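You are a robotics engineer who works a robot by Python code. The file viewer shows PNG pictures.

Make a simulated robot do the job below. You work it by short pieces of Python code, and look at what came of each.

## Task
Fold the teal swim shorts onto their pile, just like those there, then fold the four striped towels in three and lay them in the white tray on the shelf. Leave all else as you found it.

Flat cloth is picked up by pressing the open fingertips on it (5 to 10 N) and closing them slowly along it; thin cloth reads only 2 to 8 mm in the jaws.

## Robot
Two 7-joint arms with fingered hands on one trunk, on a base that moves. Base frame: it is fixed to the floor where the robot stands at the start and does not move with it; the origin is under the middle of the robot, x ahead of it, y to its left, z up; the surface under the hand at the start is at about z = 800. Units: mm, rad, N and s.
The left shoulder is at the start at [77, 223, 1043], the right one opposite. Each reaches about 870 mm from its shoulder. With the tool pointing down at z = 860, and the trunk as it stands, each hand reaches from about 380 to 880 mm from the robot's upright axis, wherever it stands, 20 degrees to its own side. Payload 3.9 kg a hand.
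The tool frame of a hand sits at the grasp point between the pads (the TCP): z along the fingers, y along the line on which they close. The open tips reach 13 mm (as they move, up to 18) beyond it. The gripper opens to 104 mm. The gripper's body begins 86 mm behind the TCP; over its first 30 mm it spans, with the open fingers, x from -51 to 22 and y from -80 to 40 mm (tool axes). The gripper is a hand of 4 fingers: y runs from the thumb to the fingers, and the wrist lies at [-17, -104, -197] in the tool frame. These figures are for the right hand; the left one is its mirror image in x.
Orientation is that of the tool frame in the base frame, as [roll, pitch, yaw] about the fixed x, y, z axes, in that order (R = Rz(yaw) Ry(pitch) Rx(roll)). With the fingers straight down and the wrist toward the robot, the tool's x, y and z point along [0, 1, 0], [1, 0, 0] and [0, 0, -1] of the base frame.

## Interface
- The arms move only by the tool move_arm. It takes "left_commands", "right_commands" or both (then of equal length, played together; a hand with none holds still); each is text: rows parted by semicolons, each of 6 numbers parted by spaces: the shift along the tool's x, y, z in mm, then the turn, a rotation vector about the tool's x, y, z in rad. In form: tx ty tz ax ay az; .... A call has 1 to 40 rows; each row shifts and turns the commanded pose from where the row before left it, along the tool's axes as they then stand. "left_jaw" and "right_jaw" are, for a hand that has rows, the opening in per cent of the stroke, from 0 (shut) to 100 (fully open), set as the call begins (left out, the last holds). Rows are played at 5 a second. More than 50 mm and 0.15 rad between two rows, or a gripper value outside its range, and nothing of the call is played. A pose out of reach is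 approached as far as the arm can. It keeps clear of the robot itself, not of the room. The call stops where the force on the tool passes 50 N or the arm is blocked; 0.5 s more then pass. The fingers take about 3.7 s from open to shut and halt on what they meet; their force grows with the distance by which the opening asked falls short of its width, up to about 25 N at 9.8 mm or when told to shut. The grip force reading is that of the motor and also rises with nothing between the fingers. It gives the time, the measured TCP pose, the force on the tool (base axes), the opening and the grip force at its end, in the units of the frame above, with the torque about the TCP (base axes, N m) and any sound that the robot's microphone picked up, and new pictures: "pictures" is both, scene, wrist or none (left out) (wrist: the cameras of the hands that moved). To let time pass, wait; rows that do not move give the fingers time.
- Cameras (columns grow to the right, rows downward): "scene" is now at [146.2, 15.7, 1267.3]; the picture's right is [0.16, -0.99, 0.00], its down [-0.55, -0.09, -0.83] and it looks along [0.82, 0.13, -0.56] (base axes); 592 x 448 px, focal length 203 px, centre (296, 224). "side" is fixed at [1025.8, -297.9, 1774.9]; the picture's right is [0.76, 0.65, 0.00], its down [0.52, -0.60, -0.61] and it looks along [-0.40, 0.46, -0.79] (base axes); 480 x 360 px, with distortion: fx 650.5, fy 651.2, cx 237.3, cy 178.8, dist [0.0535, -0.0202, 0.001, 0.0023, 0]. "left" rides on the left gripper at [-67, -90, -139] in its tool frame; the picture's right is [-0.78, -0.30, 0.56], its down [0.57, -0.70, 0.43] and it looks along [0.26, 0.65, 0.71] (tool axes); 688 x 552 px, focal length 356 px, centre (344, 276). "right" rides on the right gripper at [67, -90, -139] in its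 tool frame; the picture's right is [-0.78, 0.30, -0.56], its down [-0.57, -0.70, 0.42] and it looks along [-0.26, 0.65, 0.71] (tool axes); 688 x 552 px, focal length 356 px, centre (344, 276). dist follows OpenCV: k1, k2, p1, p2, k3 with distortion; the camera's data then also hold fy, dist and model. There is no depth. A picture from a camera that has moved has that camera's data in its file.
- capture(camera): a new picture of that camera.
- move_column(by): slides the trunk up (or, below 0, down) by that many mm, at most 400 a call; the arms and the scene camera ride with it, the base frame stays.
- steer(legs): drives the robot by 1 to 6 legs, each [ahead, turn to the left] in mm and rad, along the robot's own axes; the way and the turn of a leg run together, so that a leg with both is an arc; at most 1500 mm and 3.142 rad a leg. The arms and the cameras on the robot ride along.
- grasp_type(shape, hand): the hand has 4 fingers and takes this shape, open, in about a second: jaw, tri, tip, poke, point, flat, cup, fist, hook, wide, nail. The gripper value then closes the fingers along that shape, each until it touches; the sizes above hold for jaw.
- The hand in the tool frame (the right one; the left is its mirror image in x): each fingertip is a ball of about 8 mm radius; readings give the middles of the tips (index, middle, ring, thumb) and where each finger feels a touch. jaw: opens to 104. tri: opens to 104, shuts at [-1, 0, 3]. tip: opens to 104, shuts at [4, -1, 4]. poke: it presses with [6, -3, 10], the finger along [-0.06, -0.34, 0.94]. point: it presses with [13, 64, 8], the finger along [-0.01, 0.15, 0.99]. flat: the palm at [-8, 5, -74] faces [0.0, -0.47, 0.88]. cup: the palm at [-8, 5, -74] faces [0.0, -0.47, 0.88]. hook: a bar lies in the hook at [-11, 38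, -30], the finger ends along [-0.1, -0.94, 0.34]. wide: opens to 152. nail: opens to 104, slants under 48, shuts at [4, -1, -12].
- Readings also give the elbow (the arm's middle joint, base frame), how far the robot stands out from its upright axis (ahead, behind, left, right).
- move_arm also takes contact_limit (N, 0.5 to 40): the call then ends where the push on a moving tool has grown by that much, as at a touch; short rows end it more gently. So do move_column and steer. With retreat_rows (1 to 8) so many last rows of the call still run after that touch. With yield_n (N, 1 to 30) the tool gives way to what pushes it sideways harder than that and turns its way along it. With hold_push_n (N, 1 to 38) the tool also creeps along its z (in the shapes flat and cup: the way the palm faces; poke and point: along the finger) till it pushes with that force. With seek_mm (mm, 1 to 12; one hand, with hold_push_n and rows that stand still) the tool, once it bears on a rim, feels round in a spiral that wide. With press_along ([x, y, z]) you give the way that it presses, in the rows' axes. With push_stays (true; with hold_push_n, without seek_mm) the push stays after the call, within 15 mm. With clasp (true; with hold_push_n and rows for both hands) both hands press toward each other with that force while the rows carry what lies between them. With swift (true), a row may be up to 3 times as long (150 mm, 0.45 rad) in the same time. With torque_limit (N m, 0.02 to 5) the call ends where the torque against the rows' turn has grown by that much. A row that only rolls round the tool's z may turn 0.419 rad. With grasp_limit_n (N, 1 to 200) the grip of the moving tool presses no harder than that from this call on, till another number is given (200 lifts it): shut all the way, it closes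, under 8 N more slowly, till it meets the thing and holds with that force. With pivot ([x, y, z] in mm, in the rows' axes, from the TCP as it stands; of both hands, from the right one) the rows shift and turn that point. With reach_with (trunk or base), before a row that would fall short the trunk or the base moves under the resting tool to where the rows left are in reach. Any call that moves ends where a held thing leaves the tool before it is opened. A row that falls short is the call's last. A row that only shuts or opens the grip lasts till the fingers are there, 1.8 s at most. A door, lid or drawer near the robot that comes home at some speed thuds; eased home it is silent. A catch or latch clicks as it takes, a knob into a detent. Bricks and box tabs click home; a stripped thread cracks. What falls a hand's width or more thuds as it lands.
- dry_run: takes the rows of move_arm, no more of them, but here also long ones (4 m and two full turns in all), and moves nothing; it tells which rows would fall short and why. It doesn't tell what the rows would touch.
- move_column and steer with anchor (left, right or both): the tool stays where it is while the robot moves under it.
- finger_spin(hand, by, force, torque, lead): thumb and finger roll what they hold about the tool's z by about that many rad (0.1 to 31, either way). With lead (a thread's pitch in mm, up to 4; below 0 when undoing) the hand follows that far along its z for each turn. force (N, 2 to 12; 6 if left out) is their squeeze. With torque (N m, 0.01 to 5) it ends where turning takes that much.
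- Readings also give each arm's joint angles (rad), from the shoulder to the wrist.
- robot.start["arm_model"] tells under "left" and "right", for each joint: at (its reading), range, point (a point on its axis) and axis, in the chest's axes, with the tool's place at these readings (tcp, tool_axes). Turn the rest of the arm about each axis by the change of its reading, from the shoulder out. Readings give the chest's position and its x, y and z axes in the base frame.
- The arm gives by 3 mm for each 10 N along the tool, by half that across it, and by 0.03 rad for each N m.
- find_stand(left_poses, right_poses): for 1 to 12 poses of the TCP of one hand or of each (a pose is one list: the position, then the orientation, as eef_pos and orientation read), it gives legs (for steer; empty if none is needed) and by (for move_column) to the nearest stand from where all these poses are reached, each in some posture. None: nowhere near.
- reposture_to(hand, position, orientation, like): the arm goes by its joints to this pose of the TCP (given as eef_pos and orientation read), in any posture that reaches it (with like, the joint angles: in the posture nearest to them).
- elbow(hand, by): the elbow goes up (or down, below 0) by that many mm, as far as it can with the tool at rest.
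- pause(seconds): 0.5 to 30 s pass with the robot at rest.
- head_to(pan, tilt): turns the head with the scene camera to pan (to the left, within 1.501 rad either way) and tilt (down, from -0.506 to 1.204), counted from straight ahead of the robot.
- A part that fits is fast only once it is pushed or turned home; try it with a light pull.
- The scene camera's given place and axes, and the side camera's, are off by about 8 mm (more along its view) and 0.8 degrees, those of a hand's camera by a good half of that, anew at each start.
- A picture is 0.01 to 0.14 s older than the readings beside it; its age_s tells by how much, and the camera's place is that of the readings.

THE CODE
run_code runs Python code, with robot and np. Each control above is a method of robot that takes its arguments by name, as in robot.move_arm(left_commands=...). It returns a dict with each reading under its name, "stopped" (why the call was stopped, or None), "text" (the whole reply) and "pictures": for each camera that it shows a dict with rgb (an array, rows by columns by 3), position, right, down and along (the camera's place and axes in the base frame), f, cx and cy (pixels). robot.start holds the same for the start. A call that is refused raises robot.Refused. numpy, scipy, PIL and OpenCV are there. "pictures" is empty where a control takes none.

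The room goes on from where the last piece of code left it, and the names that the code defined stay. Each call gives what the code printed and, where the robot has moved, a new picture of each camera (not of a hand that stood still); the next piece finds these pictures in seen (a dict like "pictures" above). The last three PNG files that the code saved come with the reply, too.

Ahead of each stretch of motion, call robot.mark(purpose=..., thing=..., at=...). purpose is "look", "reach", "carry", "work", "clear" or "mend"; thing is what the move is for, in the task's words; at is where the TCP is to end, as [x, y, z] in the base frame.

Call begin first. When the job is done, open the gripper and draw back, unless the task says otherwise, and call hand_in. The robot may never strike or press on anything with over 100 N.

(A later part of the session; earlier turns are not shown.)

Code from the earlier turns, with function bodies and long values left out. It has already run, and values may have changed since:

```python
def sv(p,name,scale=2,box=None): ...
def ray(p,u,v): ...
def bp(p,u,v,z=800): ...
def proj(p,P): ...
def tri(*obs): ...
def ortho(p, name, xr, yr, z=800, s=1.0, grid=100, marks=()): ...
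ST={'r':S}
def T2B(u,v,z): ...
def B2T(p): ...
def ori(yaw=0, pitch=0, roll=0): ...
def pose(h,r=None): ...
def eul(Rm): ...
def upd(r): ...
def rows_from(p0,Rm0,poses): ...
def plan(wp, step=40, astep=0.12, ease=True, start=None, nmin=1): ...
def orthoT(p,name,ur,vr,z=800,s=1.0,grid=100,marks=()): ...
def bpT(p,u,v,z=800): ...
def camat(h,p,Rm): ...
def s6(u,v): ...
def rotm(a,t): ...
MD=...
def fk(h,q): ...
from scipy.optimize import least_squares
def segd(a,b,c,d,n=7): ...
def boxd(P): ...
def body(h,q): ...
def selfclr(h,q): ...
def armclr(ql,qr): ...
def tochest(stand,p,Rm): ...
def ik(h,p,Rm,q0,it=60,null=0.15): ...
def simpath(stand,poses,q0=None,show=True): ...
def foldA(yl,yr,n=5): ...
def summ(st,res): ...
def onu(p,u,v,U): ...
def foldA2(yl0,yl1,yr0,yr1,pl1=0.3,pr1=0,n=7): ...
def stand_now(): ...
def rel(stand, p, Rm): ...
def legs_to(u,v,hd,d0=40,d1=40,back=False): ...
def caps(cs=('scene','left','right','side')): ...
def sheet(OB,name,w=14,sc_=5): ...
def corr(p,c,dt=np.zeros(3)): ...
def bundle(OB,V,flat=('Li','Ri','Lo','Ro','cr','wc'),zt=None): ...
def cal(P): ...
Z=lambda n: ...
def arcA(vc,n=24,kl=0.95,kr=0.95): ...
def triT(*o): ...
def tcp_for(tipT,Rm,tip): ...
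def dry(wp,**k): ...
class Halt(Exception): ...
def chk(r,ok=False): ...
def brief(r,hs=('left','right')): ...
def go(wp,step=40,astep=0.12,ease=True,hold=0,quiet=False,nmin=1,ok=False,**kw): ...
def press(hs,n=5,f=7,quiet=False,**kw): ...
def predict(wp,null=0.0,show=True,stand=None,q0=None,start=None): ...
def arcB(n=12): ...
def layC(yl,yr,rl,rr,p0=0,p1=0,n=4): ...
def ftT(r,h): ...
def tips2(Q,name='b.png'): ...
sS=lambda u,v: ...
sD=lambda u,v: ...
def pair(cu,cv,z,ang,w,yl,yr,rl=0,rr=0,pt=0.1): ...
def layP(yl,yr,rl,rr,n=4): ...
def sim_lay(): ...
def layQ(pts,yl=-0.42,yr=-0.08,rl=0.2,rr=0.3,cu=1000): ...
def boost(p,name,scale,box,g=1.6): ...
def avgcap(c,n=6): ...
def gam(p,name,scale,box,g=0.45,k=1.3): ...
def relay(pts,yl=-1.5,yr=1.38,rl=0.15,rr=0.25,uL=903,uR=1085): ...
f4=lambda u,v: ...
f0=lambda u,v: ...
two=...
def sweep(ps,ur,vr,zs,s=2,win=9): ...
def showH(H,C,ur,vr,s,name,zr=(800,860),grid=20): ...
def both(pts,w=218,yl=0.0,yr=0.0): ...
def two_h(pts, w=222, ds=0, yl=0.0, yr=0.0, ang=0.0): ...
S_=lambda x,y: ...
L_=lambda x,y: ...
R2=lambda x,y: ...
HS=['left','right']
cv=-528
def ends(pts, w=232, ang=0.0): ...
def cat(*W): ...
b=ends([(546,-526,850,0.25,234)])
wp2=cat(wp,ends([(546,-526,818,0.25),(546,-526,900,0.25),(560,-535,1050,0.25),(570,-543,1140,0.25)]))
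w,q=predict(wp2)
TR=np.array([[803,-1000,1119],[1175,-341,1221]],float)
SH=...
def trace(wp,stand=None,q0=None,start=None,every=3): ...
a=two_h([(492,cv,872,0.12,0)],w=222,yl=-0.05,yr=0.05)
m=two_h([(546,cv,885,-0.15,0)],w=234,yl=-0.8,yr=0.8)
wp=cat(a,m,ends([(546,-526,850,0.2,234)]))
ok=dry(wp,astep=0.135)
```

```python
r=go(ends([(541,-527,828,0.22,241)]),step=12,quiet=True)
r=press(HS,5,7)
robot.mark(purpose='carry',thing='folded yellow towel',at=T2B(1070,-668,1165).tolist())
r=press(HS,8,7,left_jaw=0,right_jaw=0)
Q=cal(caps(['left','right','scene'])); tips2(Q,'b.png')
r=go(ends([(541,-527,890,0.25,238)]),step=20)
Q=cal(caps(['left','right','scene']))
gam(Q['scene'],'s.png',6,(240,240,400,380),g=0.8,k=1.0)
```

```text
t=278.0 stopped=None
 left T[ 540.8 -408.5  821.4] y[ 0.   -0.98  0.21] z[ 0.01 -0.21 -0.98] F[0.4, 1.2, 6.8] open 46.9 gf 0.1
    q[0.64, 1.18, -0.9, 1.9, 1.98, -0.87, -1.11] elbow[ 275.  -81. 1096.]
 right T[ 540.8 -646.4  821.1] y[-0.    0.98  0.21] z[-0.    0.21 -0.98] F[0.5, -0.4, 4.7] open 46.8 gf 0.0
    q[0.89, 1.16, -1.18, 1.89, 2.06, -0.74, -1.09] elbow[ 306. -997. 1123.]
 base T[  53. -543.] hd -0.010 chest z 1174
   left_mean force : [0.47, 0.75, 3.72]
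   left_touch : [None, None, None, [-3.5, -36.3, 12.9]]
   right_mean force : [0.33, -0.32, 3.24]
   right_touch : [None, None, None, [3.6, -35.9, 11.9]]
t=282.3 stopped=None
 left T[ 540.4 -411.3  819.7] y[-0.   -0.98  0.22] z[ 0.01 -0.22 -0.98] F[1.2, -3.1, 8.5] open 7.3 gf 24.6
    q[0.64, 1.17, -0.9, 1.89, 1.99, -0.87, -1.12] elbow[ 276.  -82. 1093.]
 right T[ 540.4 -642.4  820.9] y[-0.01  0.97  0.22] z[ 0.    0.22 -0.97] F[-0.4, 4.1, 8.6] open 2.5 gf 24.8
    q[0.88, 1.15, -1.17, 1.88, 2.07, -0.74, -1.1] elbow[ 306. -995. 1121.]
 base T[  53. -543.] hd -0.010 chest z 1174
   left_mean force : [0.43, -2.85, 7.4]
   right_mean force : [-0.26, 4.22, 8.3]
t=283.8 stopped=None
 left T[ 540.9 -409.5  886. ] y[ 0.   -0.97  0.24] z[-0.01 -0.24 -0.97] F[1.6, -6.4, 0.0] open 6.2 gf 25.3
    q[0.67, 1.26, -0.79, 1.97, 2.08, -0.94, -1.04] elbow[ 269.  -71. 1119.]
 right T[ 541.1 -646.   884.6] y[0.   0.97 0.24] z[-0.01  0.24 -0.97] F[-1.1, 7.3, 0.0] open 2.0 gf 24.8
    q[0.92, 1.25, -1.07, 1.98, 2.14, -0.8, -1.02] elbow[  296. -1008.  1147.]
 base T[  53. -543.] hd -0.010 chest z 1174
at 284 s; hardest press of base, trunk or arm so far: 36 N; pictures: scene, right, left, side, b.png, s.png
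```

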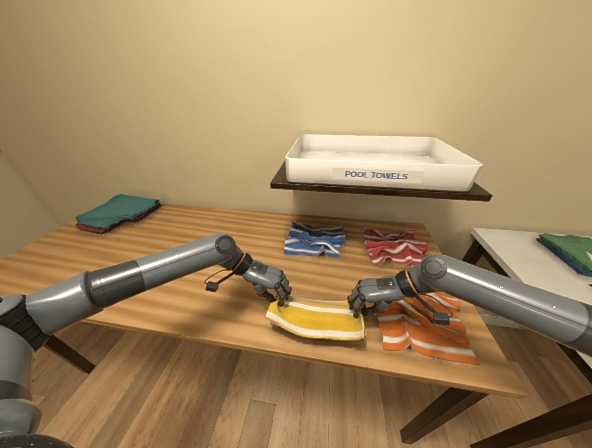

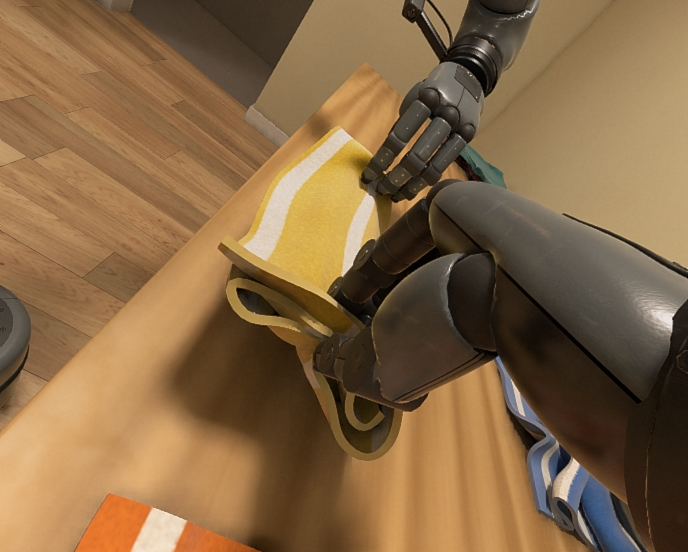

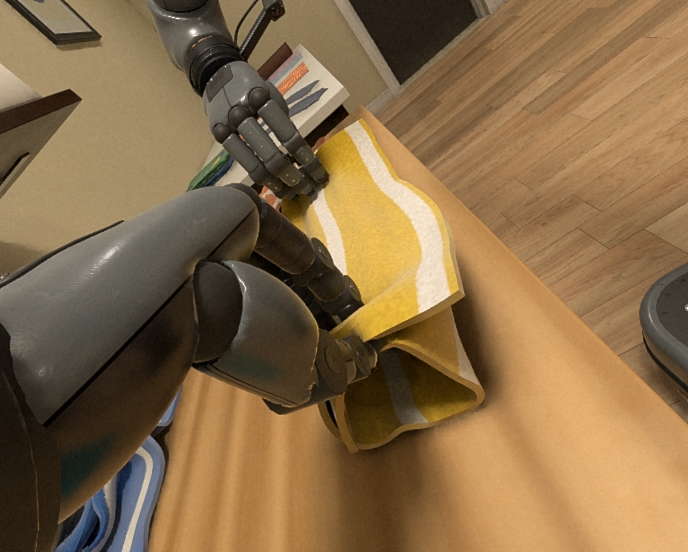

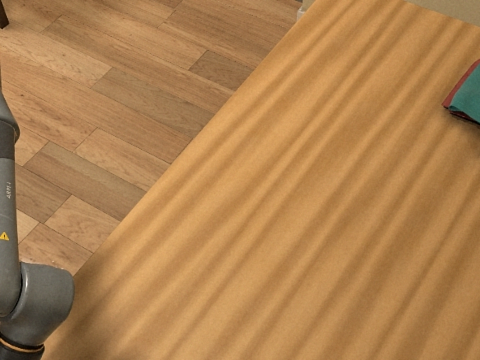

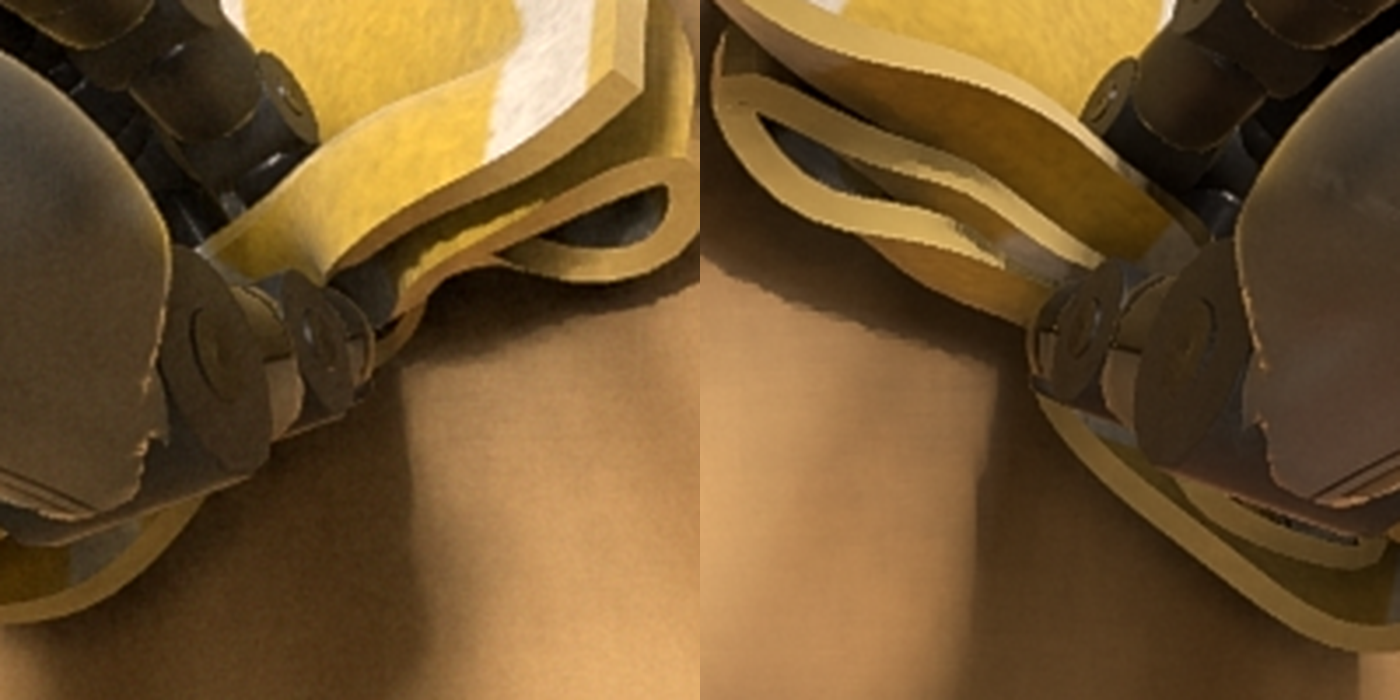

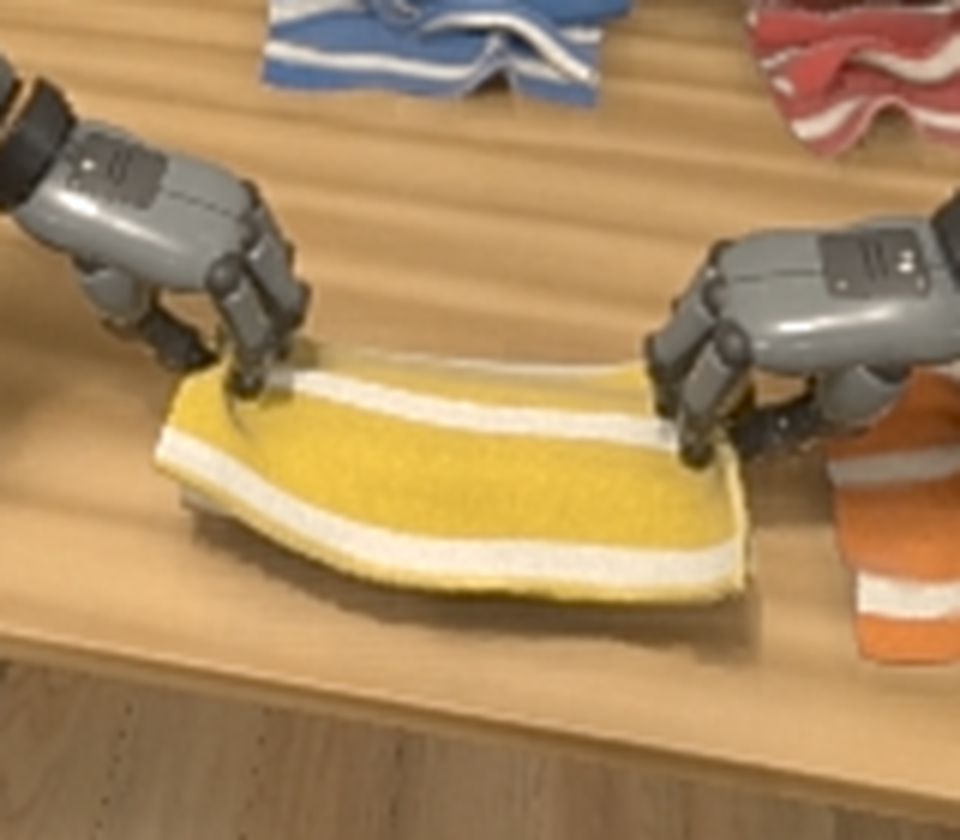

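```python
wp=ends([(546,-529,930,0.25,230),(580,-560,1185,0.22,229)])
predict(wp); ok=dry(wp)
if ok:
    r=go(wp,step=40)
    r=chk(robot.move_column(by=125)); brief(r)
    Q=cal(caps(['left','right','scene']))
    gam(Q['scene'],'s.png',2.3,(0,0,592,448),g=0.9,k=1.0)
```

```text
{'err': 0.0, 'elbz': 1126.42, 'self': 180.19, 'arms': 152.87, 'lim': 0.47, 'q4': 2.01, 'shelf': 171.68, 'wall': 528.13} {'left': ([1.25, 1.2, -0.62, 1.78, 2.24, -1.35, -0.6], [337.0, -109.0, 1215.0]), 'right': ([1.37, 1.31, -0.81, 1.73, 2.4, -1.33, -0.74], [310.0, -992.0, 1246.0])}
9 rows: every row is in reach
t=286.5 stopped=None
 left T[ 581.3 -443.9 1185. ] y[-0.   -0.98  0.22] z[ 0.   -0.22 -0.98] F[1.0, -3.7, 0.0] open 4.3 gf 25.3
    q[1.24, 1.2, -0.61, 1.78, 2.24, -1.36, -0.6] elbow[ 336. -109. 1214.]
 right T[ 579.3 -676.  1186.1] y[0.01 0.98 0.22] z[ 0.    0.22 -0.98] F[-0.7, 4.3, -0.2] open 2.0 gf 24.9
    q[1.36, 1.33, -0.8, 1.74, 2.4, -1.32, -0.73] elbow[ 309. -995. 1247.]
 base T[  53. -543.] hd -0.010 chest z 1175
t=288.8 stopped=None
 left T[ 581.2 -444.1 1309.5] y[-0.   -0.98  0.22] z[-0.   -0.22 -0.98] F[1.2, -3.4, -0.1] open 4.3 gf 24.6
    q[1.26, 1.21, -0.63, 1.77, 2.26, -1.35, -0.61] elbow[ 335. -108. 1342.]
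 right T[ 580.3 -675.8 1310.7] y[0.01 0.98 0.22] z[ 0.    0.22 -0.98] F[-0.5, 3.8, -0.1] open 2.0 gf 25.2
    q[1.39, 1.34, -0.83, 1.74, 2.41, -1.31, -0.74] elbow[ 308. -995. 1375.]
 base T[  53. -543.] hd -0.010 chest z 1299
at 289 s; hardest press of base, trunk or arm so far: 36 N; pictures: scene, right, left, side, s.png
```

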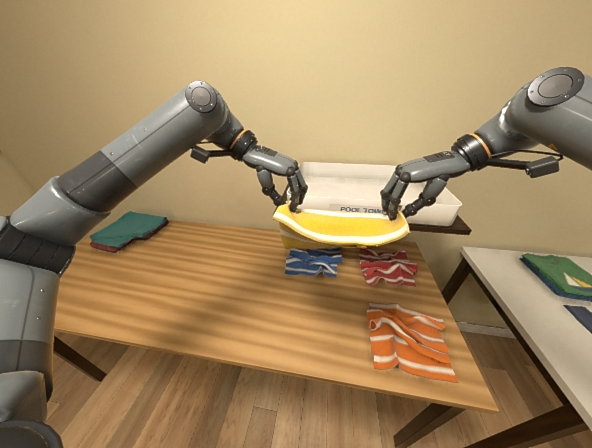

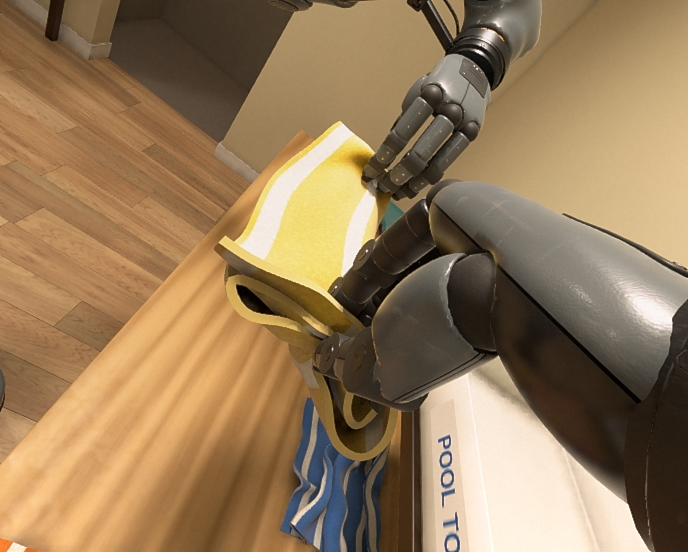

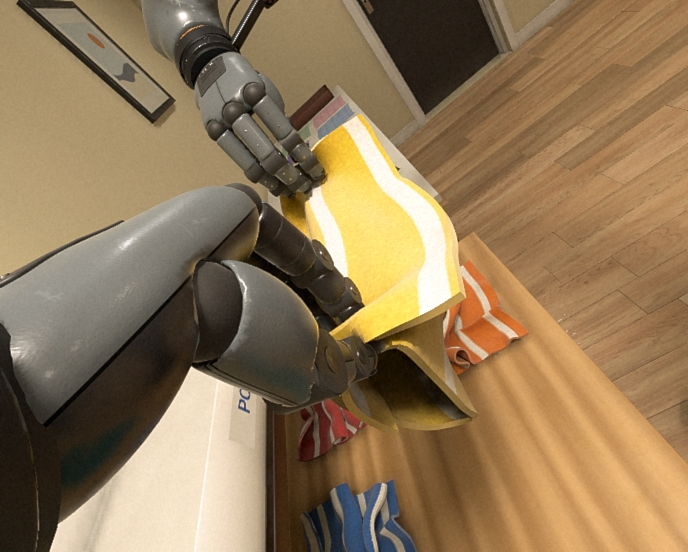

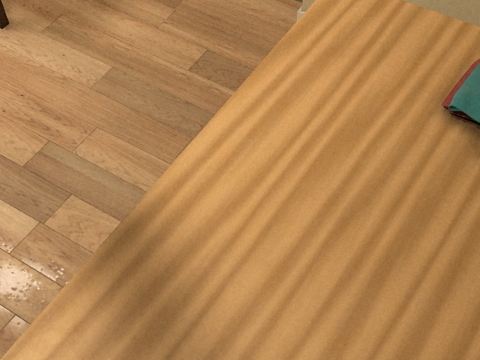

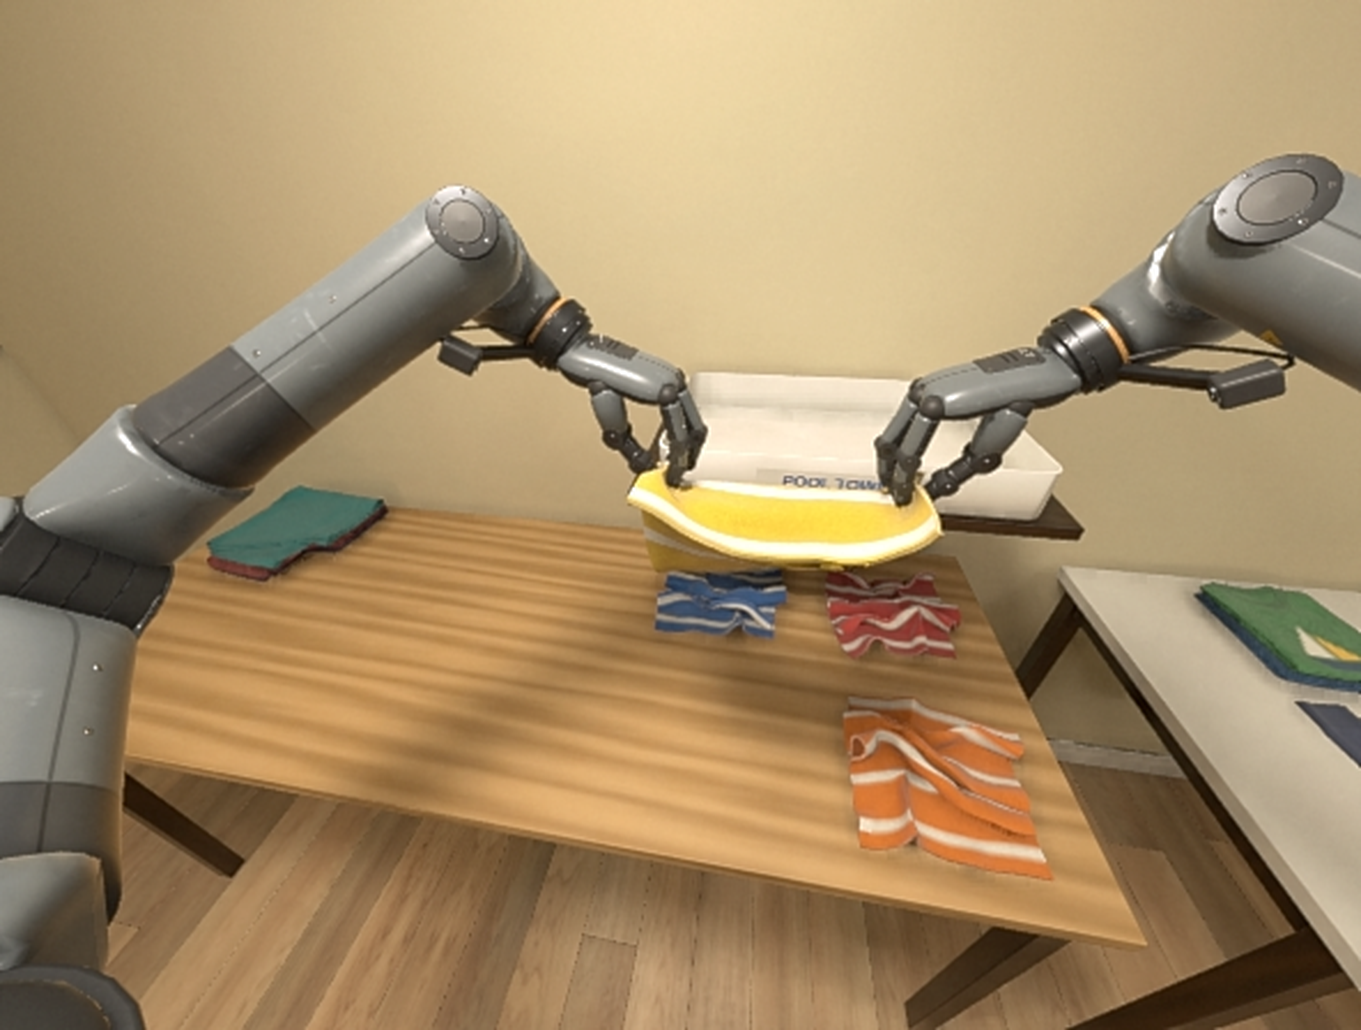

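```python
def bpv(p,x,y,v):
    o=B2T(p['position']); d=bpT(p,x,y,500)-o; return o+d*(v-o[1])/d[1]
for px in [(390,428),(476,418),(352,415),(461,297)]: print(bpv(Q['left'],*px,-428).round())
for px in [(360,460),(230,285),(350,425),(218,246)]: print(bpv(Q['right'],*px,-690).round())
def simdrive(legs,n=12):
    u,v,h,_=stand_now(); out=[]
    for d,t in legs:
        for i in range(n):
            c=d/n*np.sinc(t/n/2/np.pi); u+=c*np.cos(h+t/n/2); v+=c*np.sin(h+t/n/2); h+=t/n; out.append((u,v,h))
    return np.array(out)
def legclr(legs,leg=(486,-1008)):
    m=1e9
    for u,v,h in simdrive(legs):
        d=np.array(leg)-[u,v]; x=d[0]*np.cos(h)+d[1]*np.sin(h); y=-d[0]*np.sin(h)+d[1]*np.cos(h)
        m=min(m,np.hypot(max(abs(x)-240,0),max(abs(y)-225,0))-30)
    return m
def scurve(u,v,hd,back=False):
    u0,v0,h0,_=stand_now(); sg=-1 if back else 1
    mk=lambda a:[[a[0],a[1]],[a[0],a[2]]]
    def fw(legs):
        x,y,h=u0,v0,h0
        for d,t in legs:
            c=d*np.sinc(t/2/np.pi); x+=c*np.cos(h+t/2); y+=c*np.sin(h+t/2); h+=t
        return np.array([x,y,h])
    s=least_squares(lambda a:(fw(mk(a))-[u,v,hd])*[1,1,500],[sg*np.hypot(u-u0,v-v0)/2,0,0])
    return [[round(float(d),1),round(float(t),3)] for d,t in mk(s.x)]
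legs=scurve(405,-648,0); print(legs,legclr(legs))
```

```text
[ 597. -428. 1253.]
[ 559. -428. 1218.]
[ 603. -428. 1281.]
[ 523. -428. 1311.]
[ 647. -690. 1250.]
[ 522. -690. 1316.]
[ 618. -690. 1275.]
[ 510. -690. 1330.]
[[186.1, -0.563], [186.1, 0.573]] 59.816406452709955
at 289 s; hardest press of base, trunk or arm so far: 36 N; pictures: none, as the robot has not moved
```

```python
r=chk(robot.move_column(by=30))
r=chk(robot.steer(legs=legs)); brief(r)
Q=cal(caps(['left','right','scene']))
gam(Q['scene'],'s.png',2.3,(0,0,592,448),g=1.2,k=1.0)
```

```text
t=294.3 stopped=None
 left T[ 933.1 -539.7 1339.9] y[ 0.01 -0.98  0.22] z[-0.   -0.22 -0.98] F[1.2, -3.5, 0.1] open 4.1 gf 24.4
    q[1.25, 1.21, -0.62, 1.77, 2.25, -1.35, -0.61] elbow[ 683. -210. 1372.]
 right T[ 935.5 -771.3 1341. ] y[-0.01  0.98  0.22] z[-0.01  0.22 -0.98] F[-0.5, 3.7, 0.1] open 1.7 gf 25.2
    q[1.37, 1.33, -0.81, 1.74, 2.41, -1.32, -0.74] elbow[  669. -1094.  1404.]
 base T[ 403. -649.] hd 0.006 chest z 1331
at 295 s; hardest press of base, trunk or arm so far: 36 N; pictures: scene, right, left, side, s.png
```

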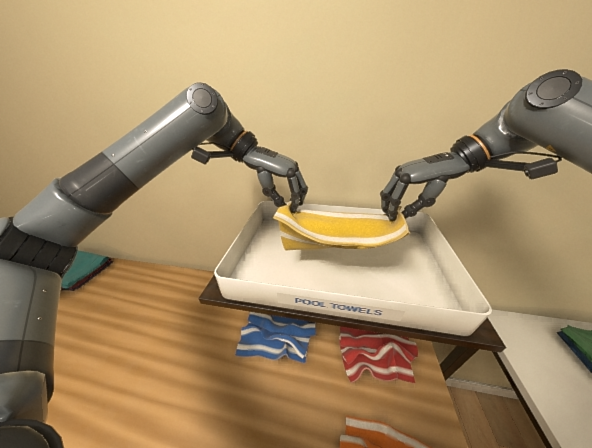

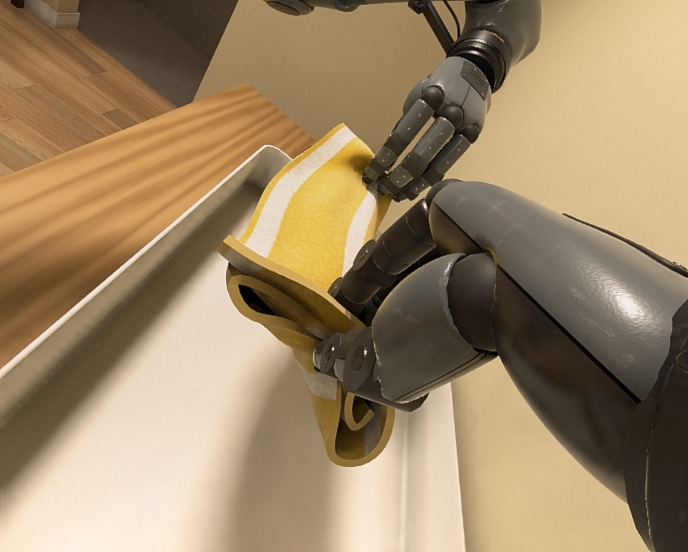

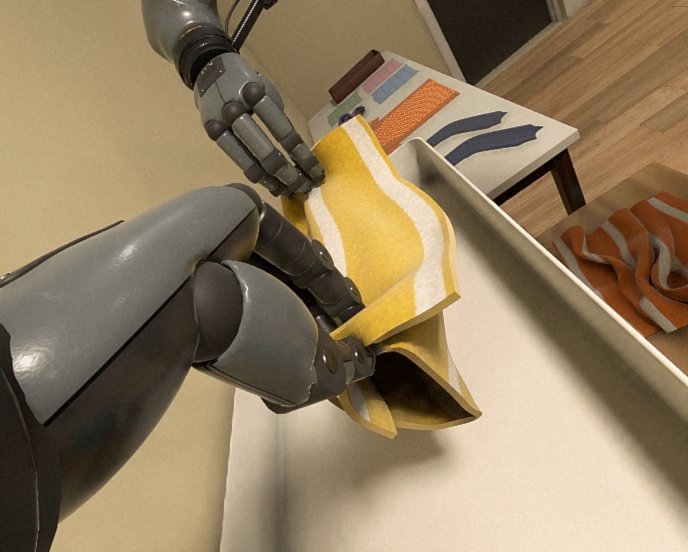

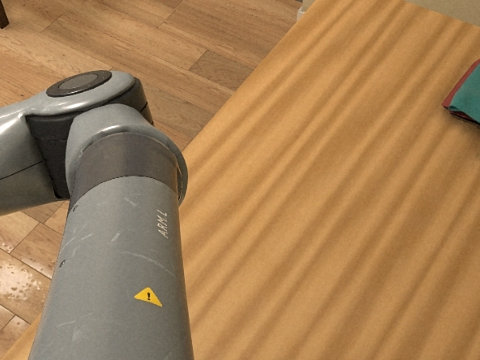

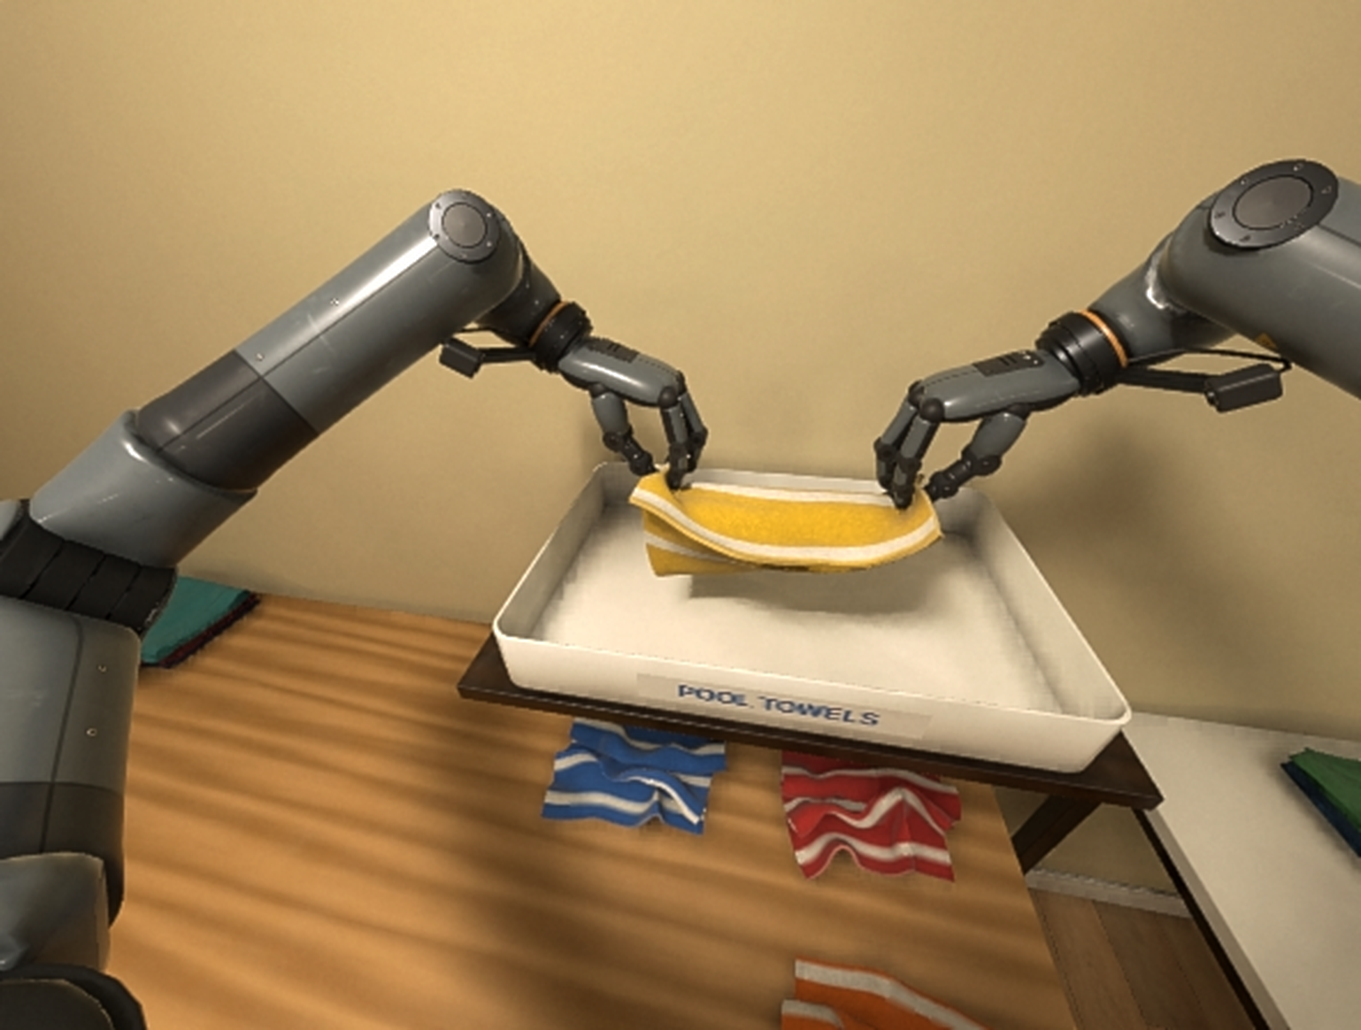

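```python
two(Q,(780,1220),(-1000,-340),1221,'a.png',s=0.75,grid=50,cs=('scene','left','right'))
orthoT(Q['scene'],'b.png',(780,1220),(-1000,-340),z=1221,s=1.6,grid=50)
orthoT(Q['scene'],'c.png',(780,1220),(-1000,-340),z=1143,s=1.6,grid=50)
for px in [(452,400),(465,550)]: print(bpT(Q['right'],*px,1221).round())
for px in [(0,378),(262,150)]: print(bpT(Q['right'],*px,1221).round())
for px in [(235,395),(219,550),(430,148),(688,378)]: print(bpT(Q['left'],*px,1221).round())
```

```text
[1164. -625. 1221.]
[1165. -772. 1221.]
[ 815. -809. 1221.]
[ 815. -431. 1221.]
[1160. -688. 1221.]
[1161. -537. 1221.]
[ 812. -880. 1221.]
[ 809. -507. 1221.]
at 295 s; hardest press of base, trunk or arm so far: 36 N; pictures: a.png, b.png, c.png
```

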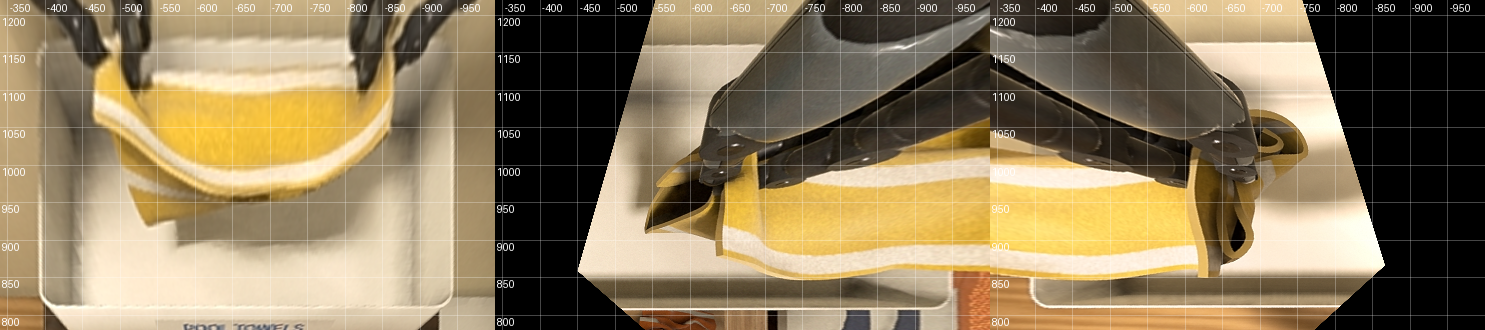

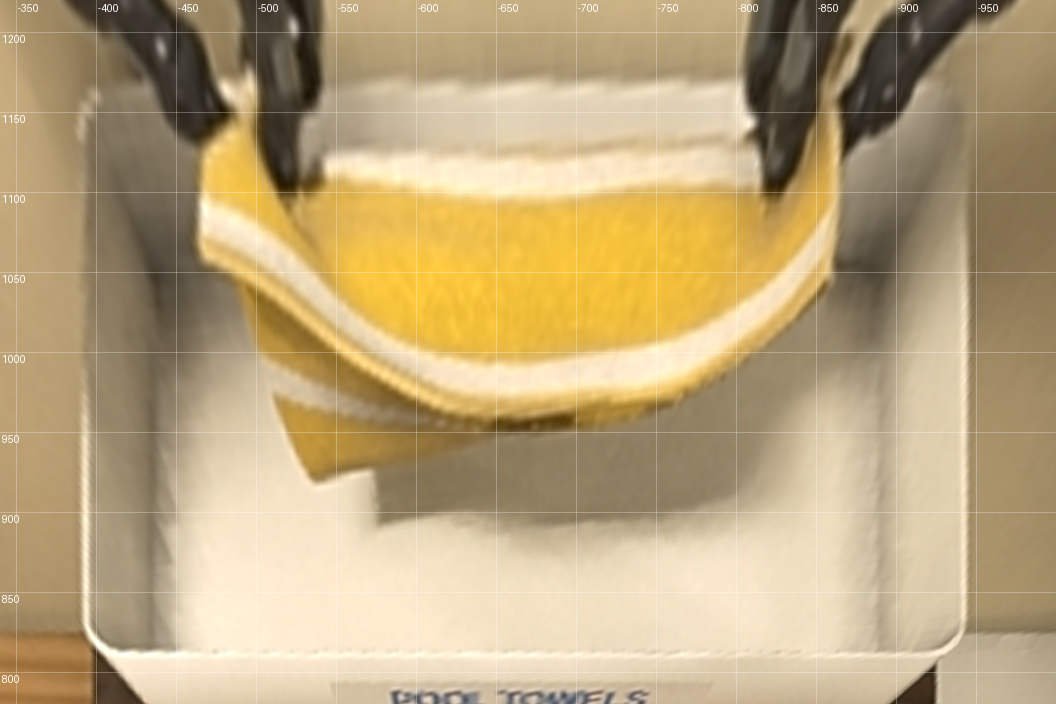

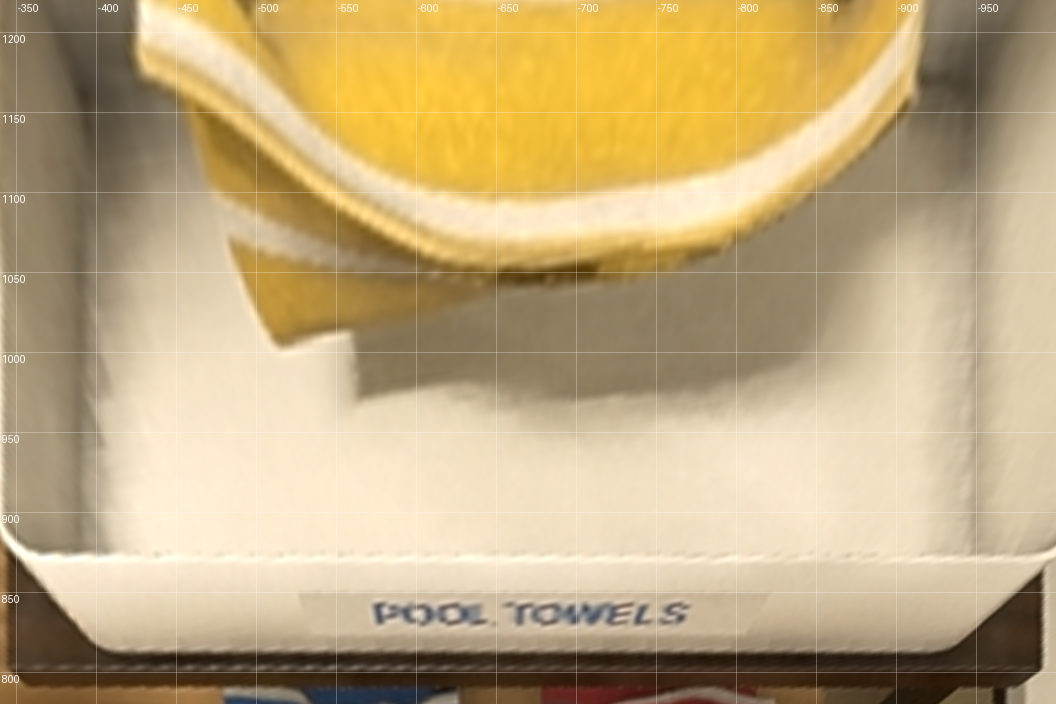

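```python
Q=cal({c:avgcap(c,6) for c in ['left','right','scene']})
gam(Q['left'],'l.png',6,(310,270,510,460),g=0.5,k=1.0)
gam(Q['right'],'r.png',5,(200,220,430,480),g=0.55,k=1.0)
gam(Q['scene'],'s.png',9,(260,185,420,270),g=0.9,k=1.0)
print(triT((Q['left'],481,415),(Q['scene'],285,250)))
for px in [(395,437),(481,415),(378,350),(460,297)]: print(bpv(Q['left'],*px,-528).round())
for px in [(350,465),(228,283),(355,428),(218,250)]: print(bpv(Q['right'],*px,-785).round())
```

```text
[ 910. -531. 1230.] [array([5.4, 2.7]), array([ 1. , -0.9])]
[ 909.81154412 -531.38815535 1230.30415125]
[ 957. -528. 1266.]
[ 910. -528. 1243.]
[ 920. -528. 1339.]
[ 877. -528. 1340.]
[1008. -785. 1269.]
[ 882. -785. 1344.]
[ 983. -785. 1304.]
[ 872. -785. 1356.]
at 295 s; hardest press of base, trunk or arm so far: 36 N; pictures: l.png, r.png, s.png
```

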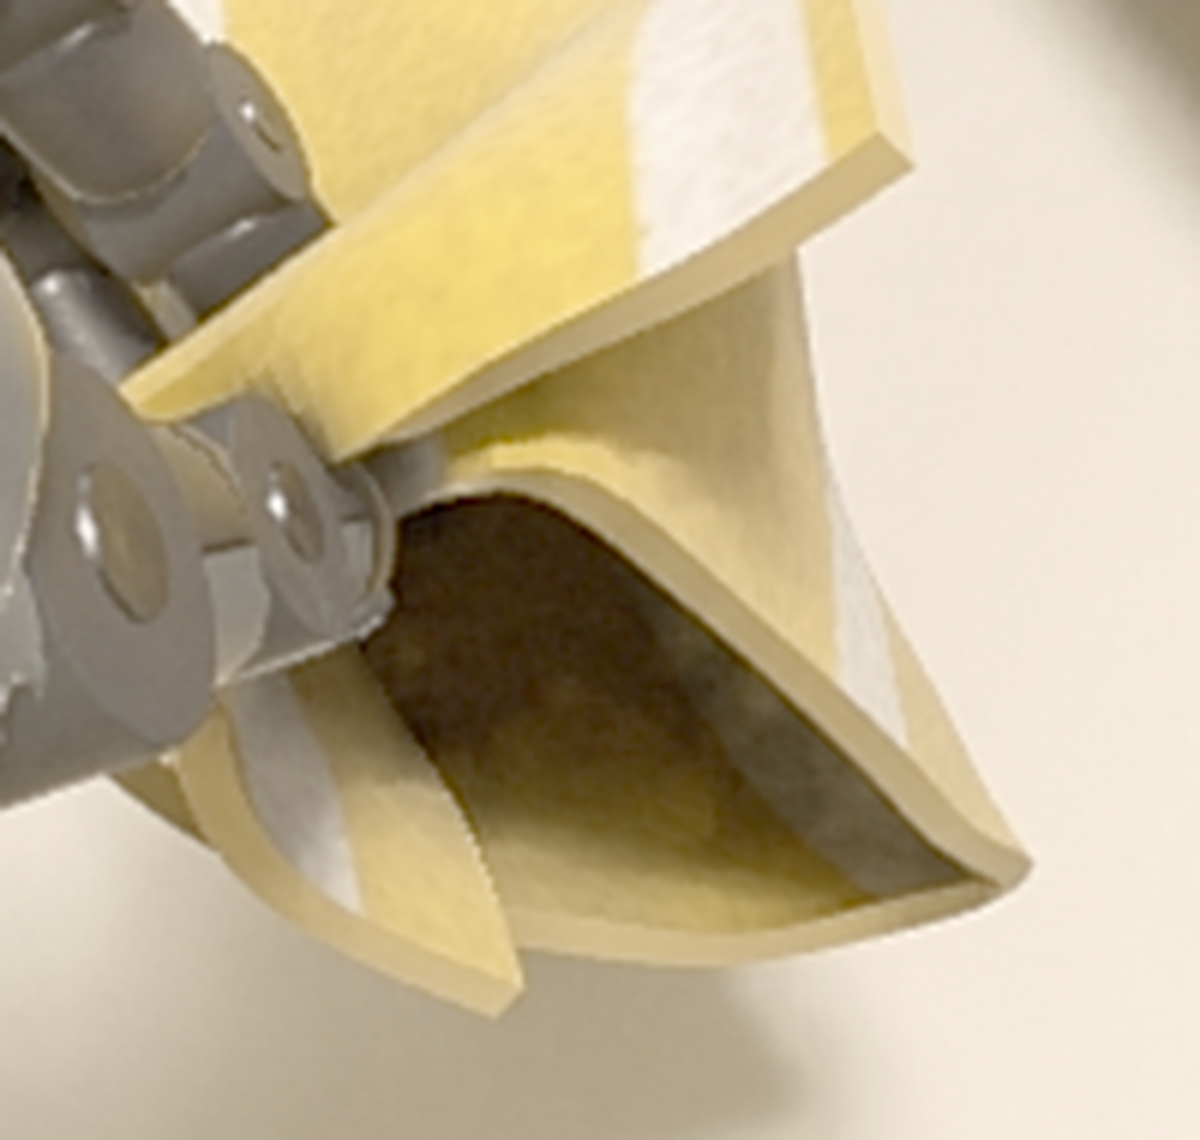

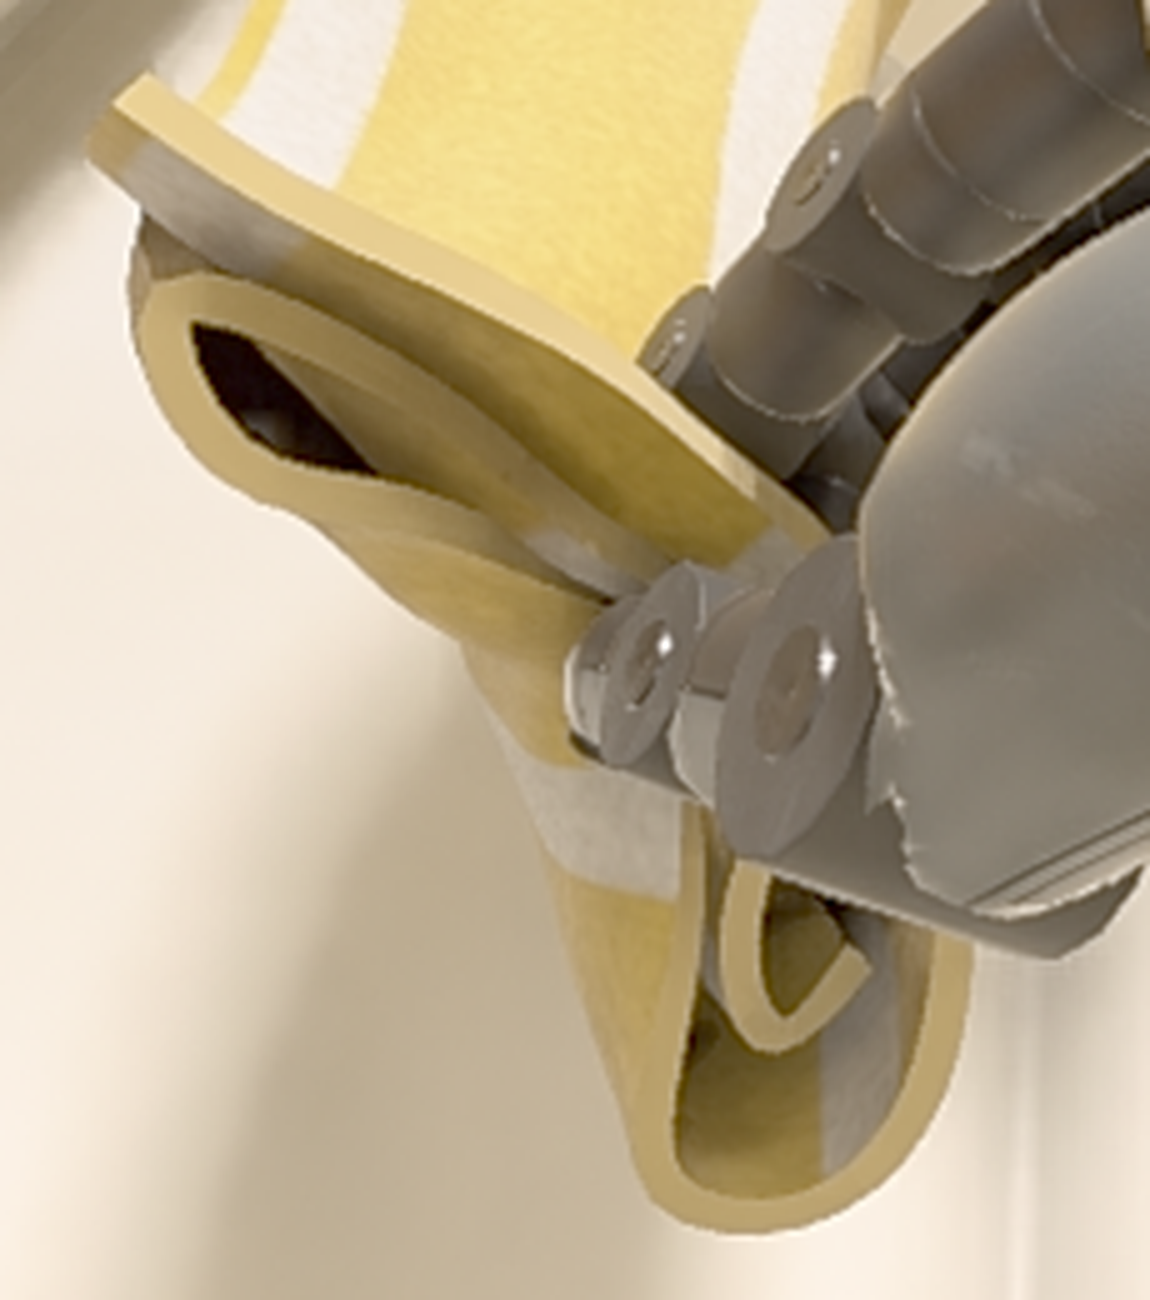

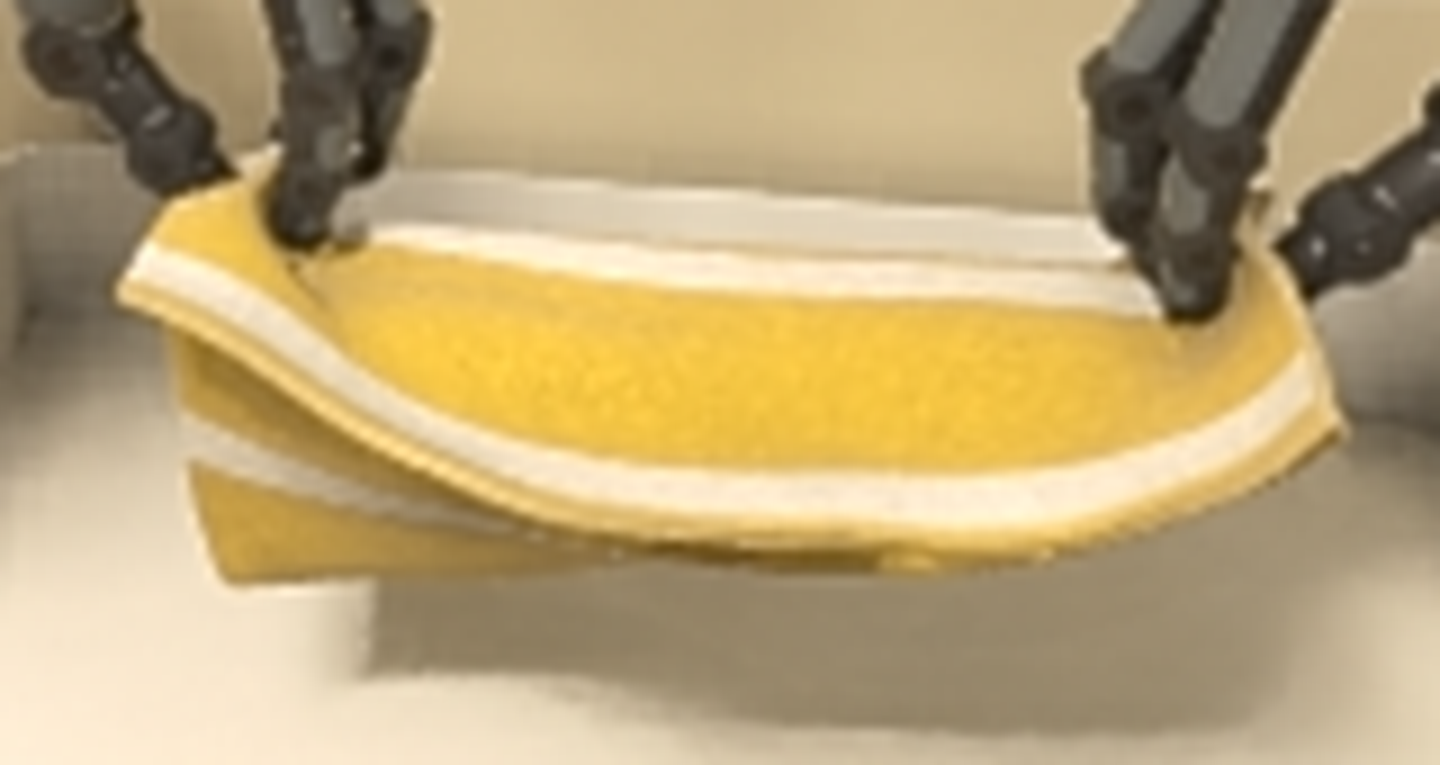

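```python
wp=ends([(990,-664,1300,0.22,229),(1012,-668,1248,0.22,229),(1056,-668,1218,0.22,229)])
SH0=SH; predict(wp); ok=dry(wp,step=20)
if ok:
    r=go(wp,step=20)
    Q=cal(caps(['left','right','scene']))
    gam(Q['left'],'l.png',5,(290,250,540,480),g=0.5,k=1.0)
    gam(Q['right'],'r.png',4,(170,220,450,500),g=0.55,k=1.0)
    gam(Q['scene'],'s.png',8,(250,180,430,290),g=1.1,k=1.0)
```

```text
{'err': 0.0, 'elbz': 1328.51, 'self': 150.74, 'arms': 158.89, 'lim': 0.49, 'q4': 1.68, 'shelf': 35.0, 'wall': 52.12} {'left': ([1.27, 0.82, -0.79, 1.21, 2.06, -1.38, -0.96], [746.0, -291.0, 1329.0]), 'right': ([1.33, 0.95, -0.94, 1.19, 2.23, -1.36, -1.06], [737.0, -1026.0, 1353.0])}
11 rows: every row is in reach
t=297.4 stopped=None
 left T[1055.5 -554.5 1217.7] y[ 0.   -0.98  0.22] z[-0.   -0.22 -0.98] F[1.1, -1.8, 0.0] open 4.1 gf 25.5
    q[1.26, 0.84, -0.78, 1.25, 2.06, -1.37, -0.94] elbow[ 747. -286. 1326.]
 right T[1055.9 -782.7 1216.6] y[-0.    0.97  0.22] z[-0.01  0.22 -0.97] F[-0.3, 1.9, 0.3] open 1.7 gf 25.0
    q[1.31, 0.96, -0.92, 1.22, 2.22, -1.36, -1.05] elbow[  739. -1030.  1349.]
 base T[ 403. -649.] hd 0.006 chest z 1331
at 298 s; hardest press of base, trunk or arm so far: 36 N; pictures: scene, right, left, side, l.png, r.png, s.png
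```

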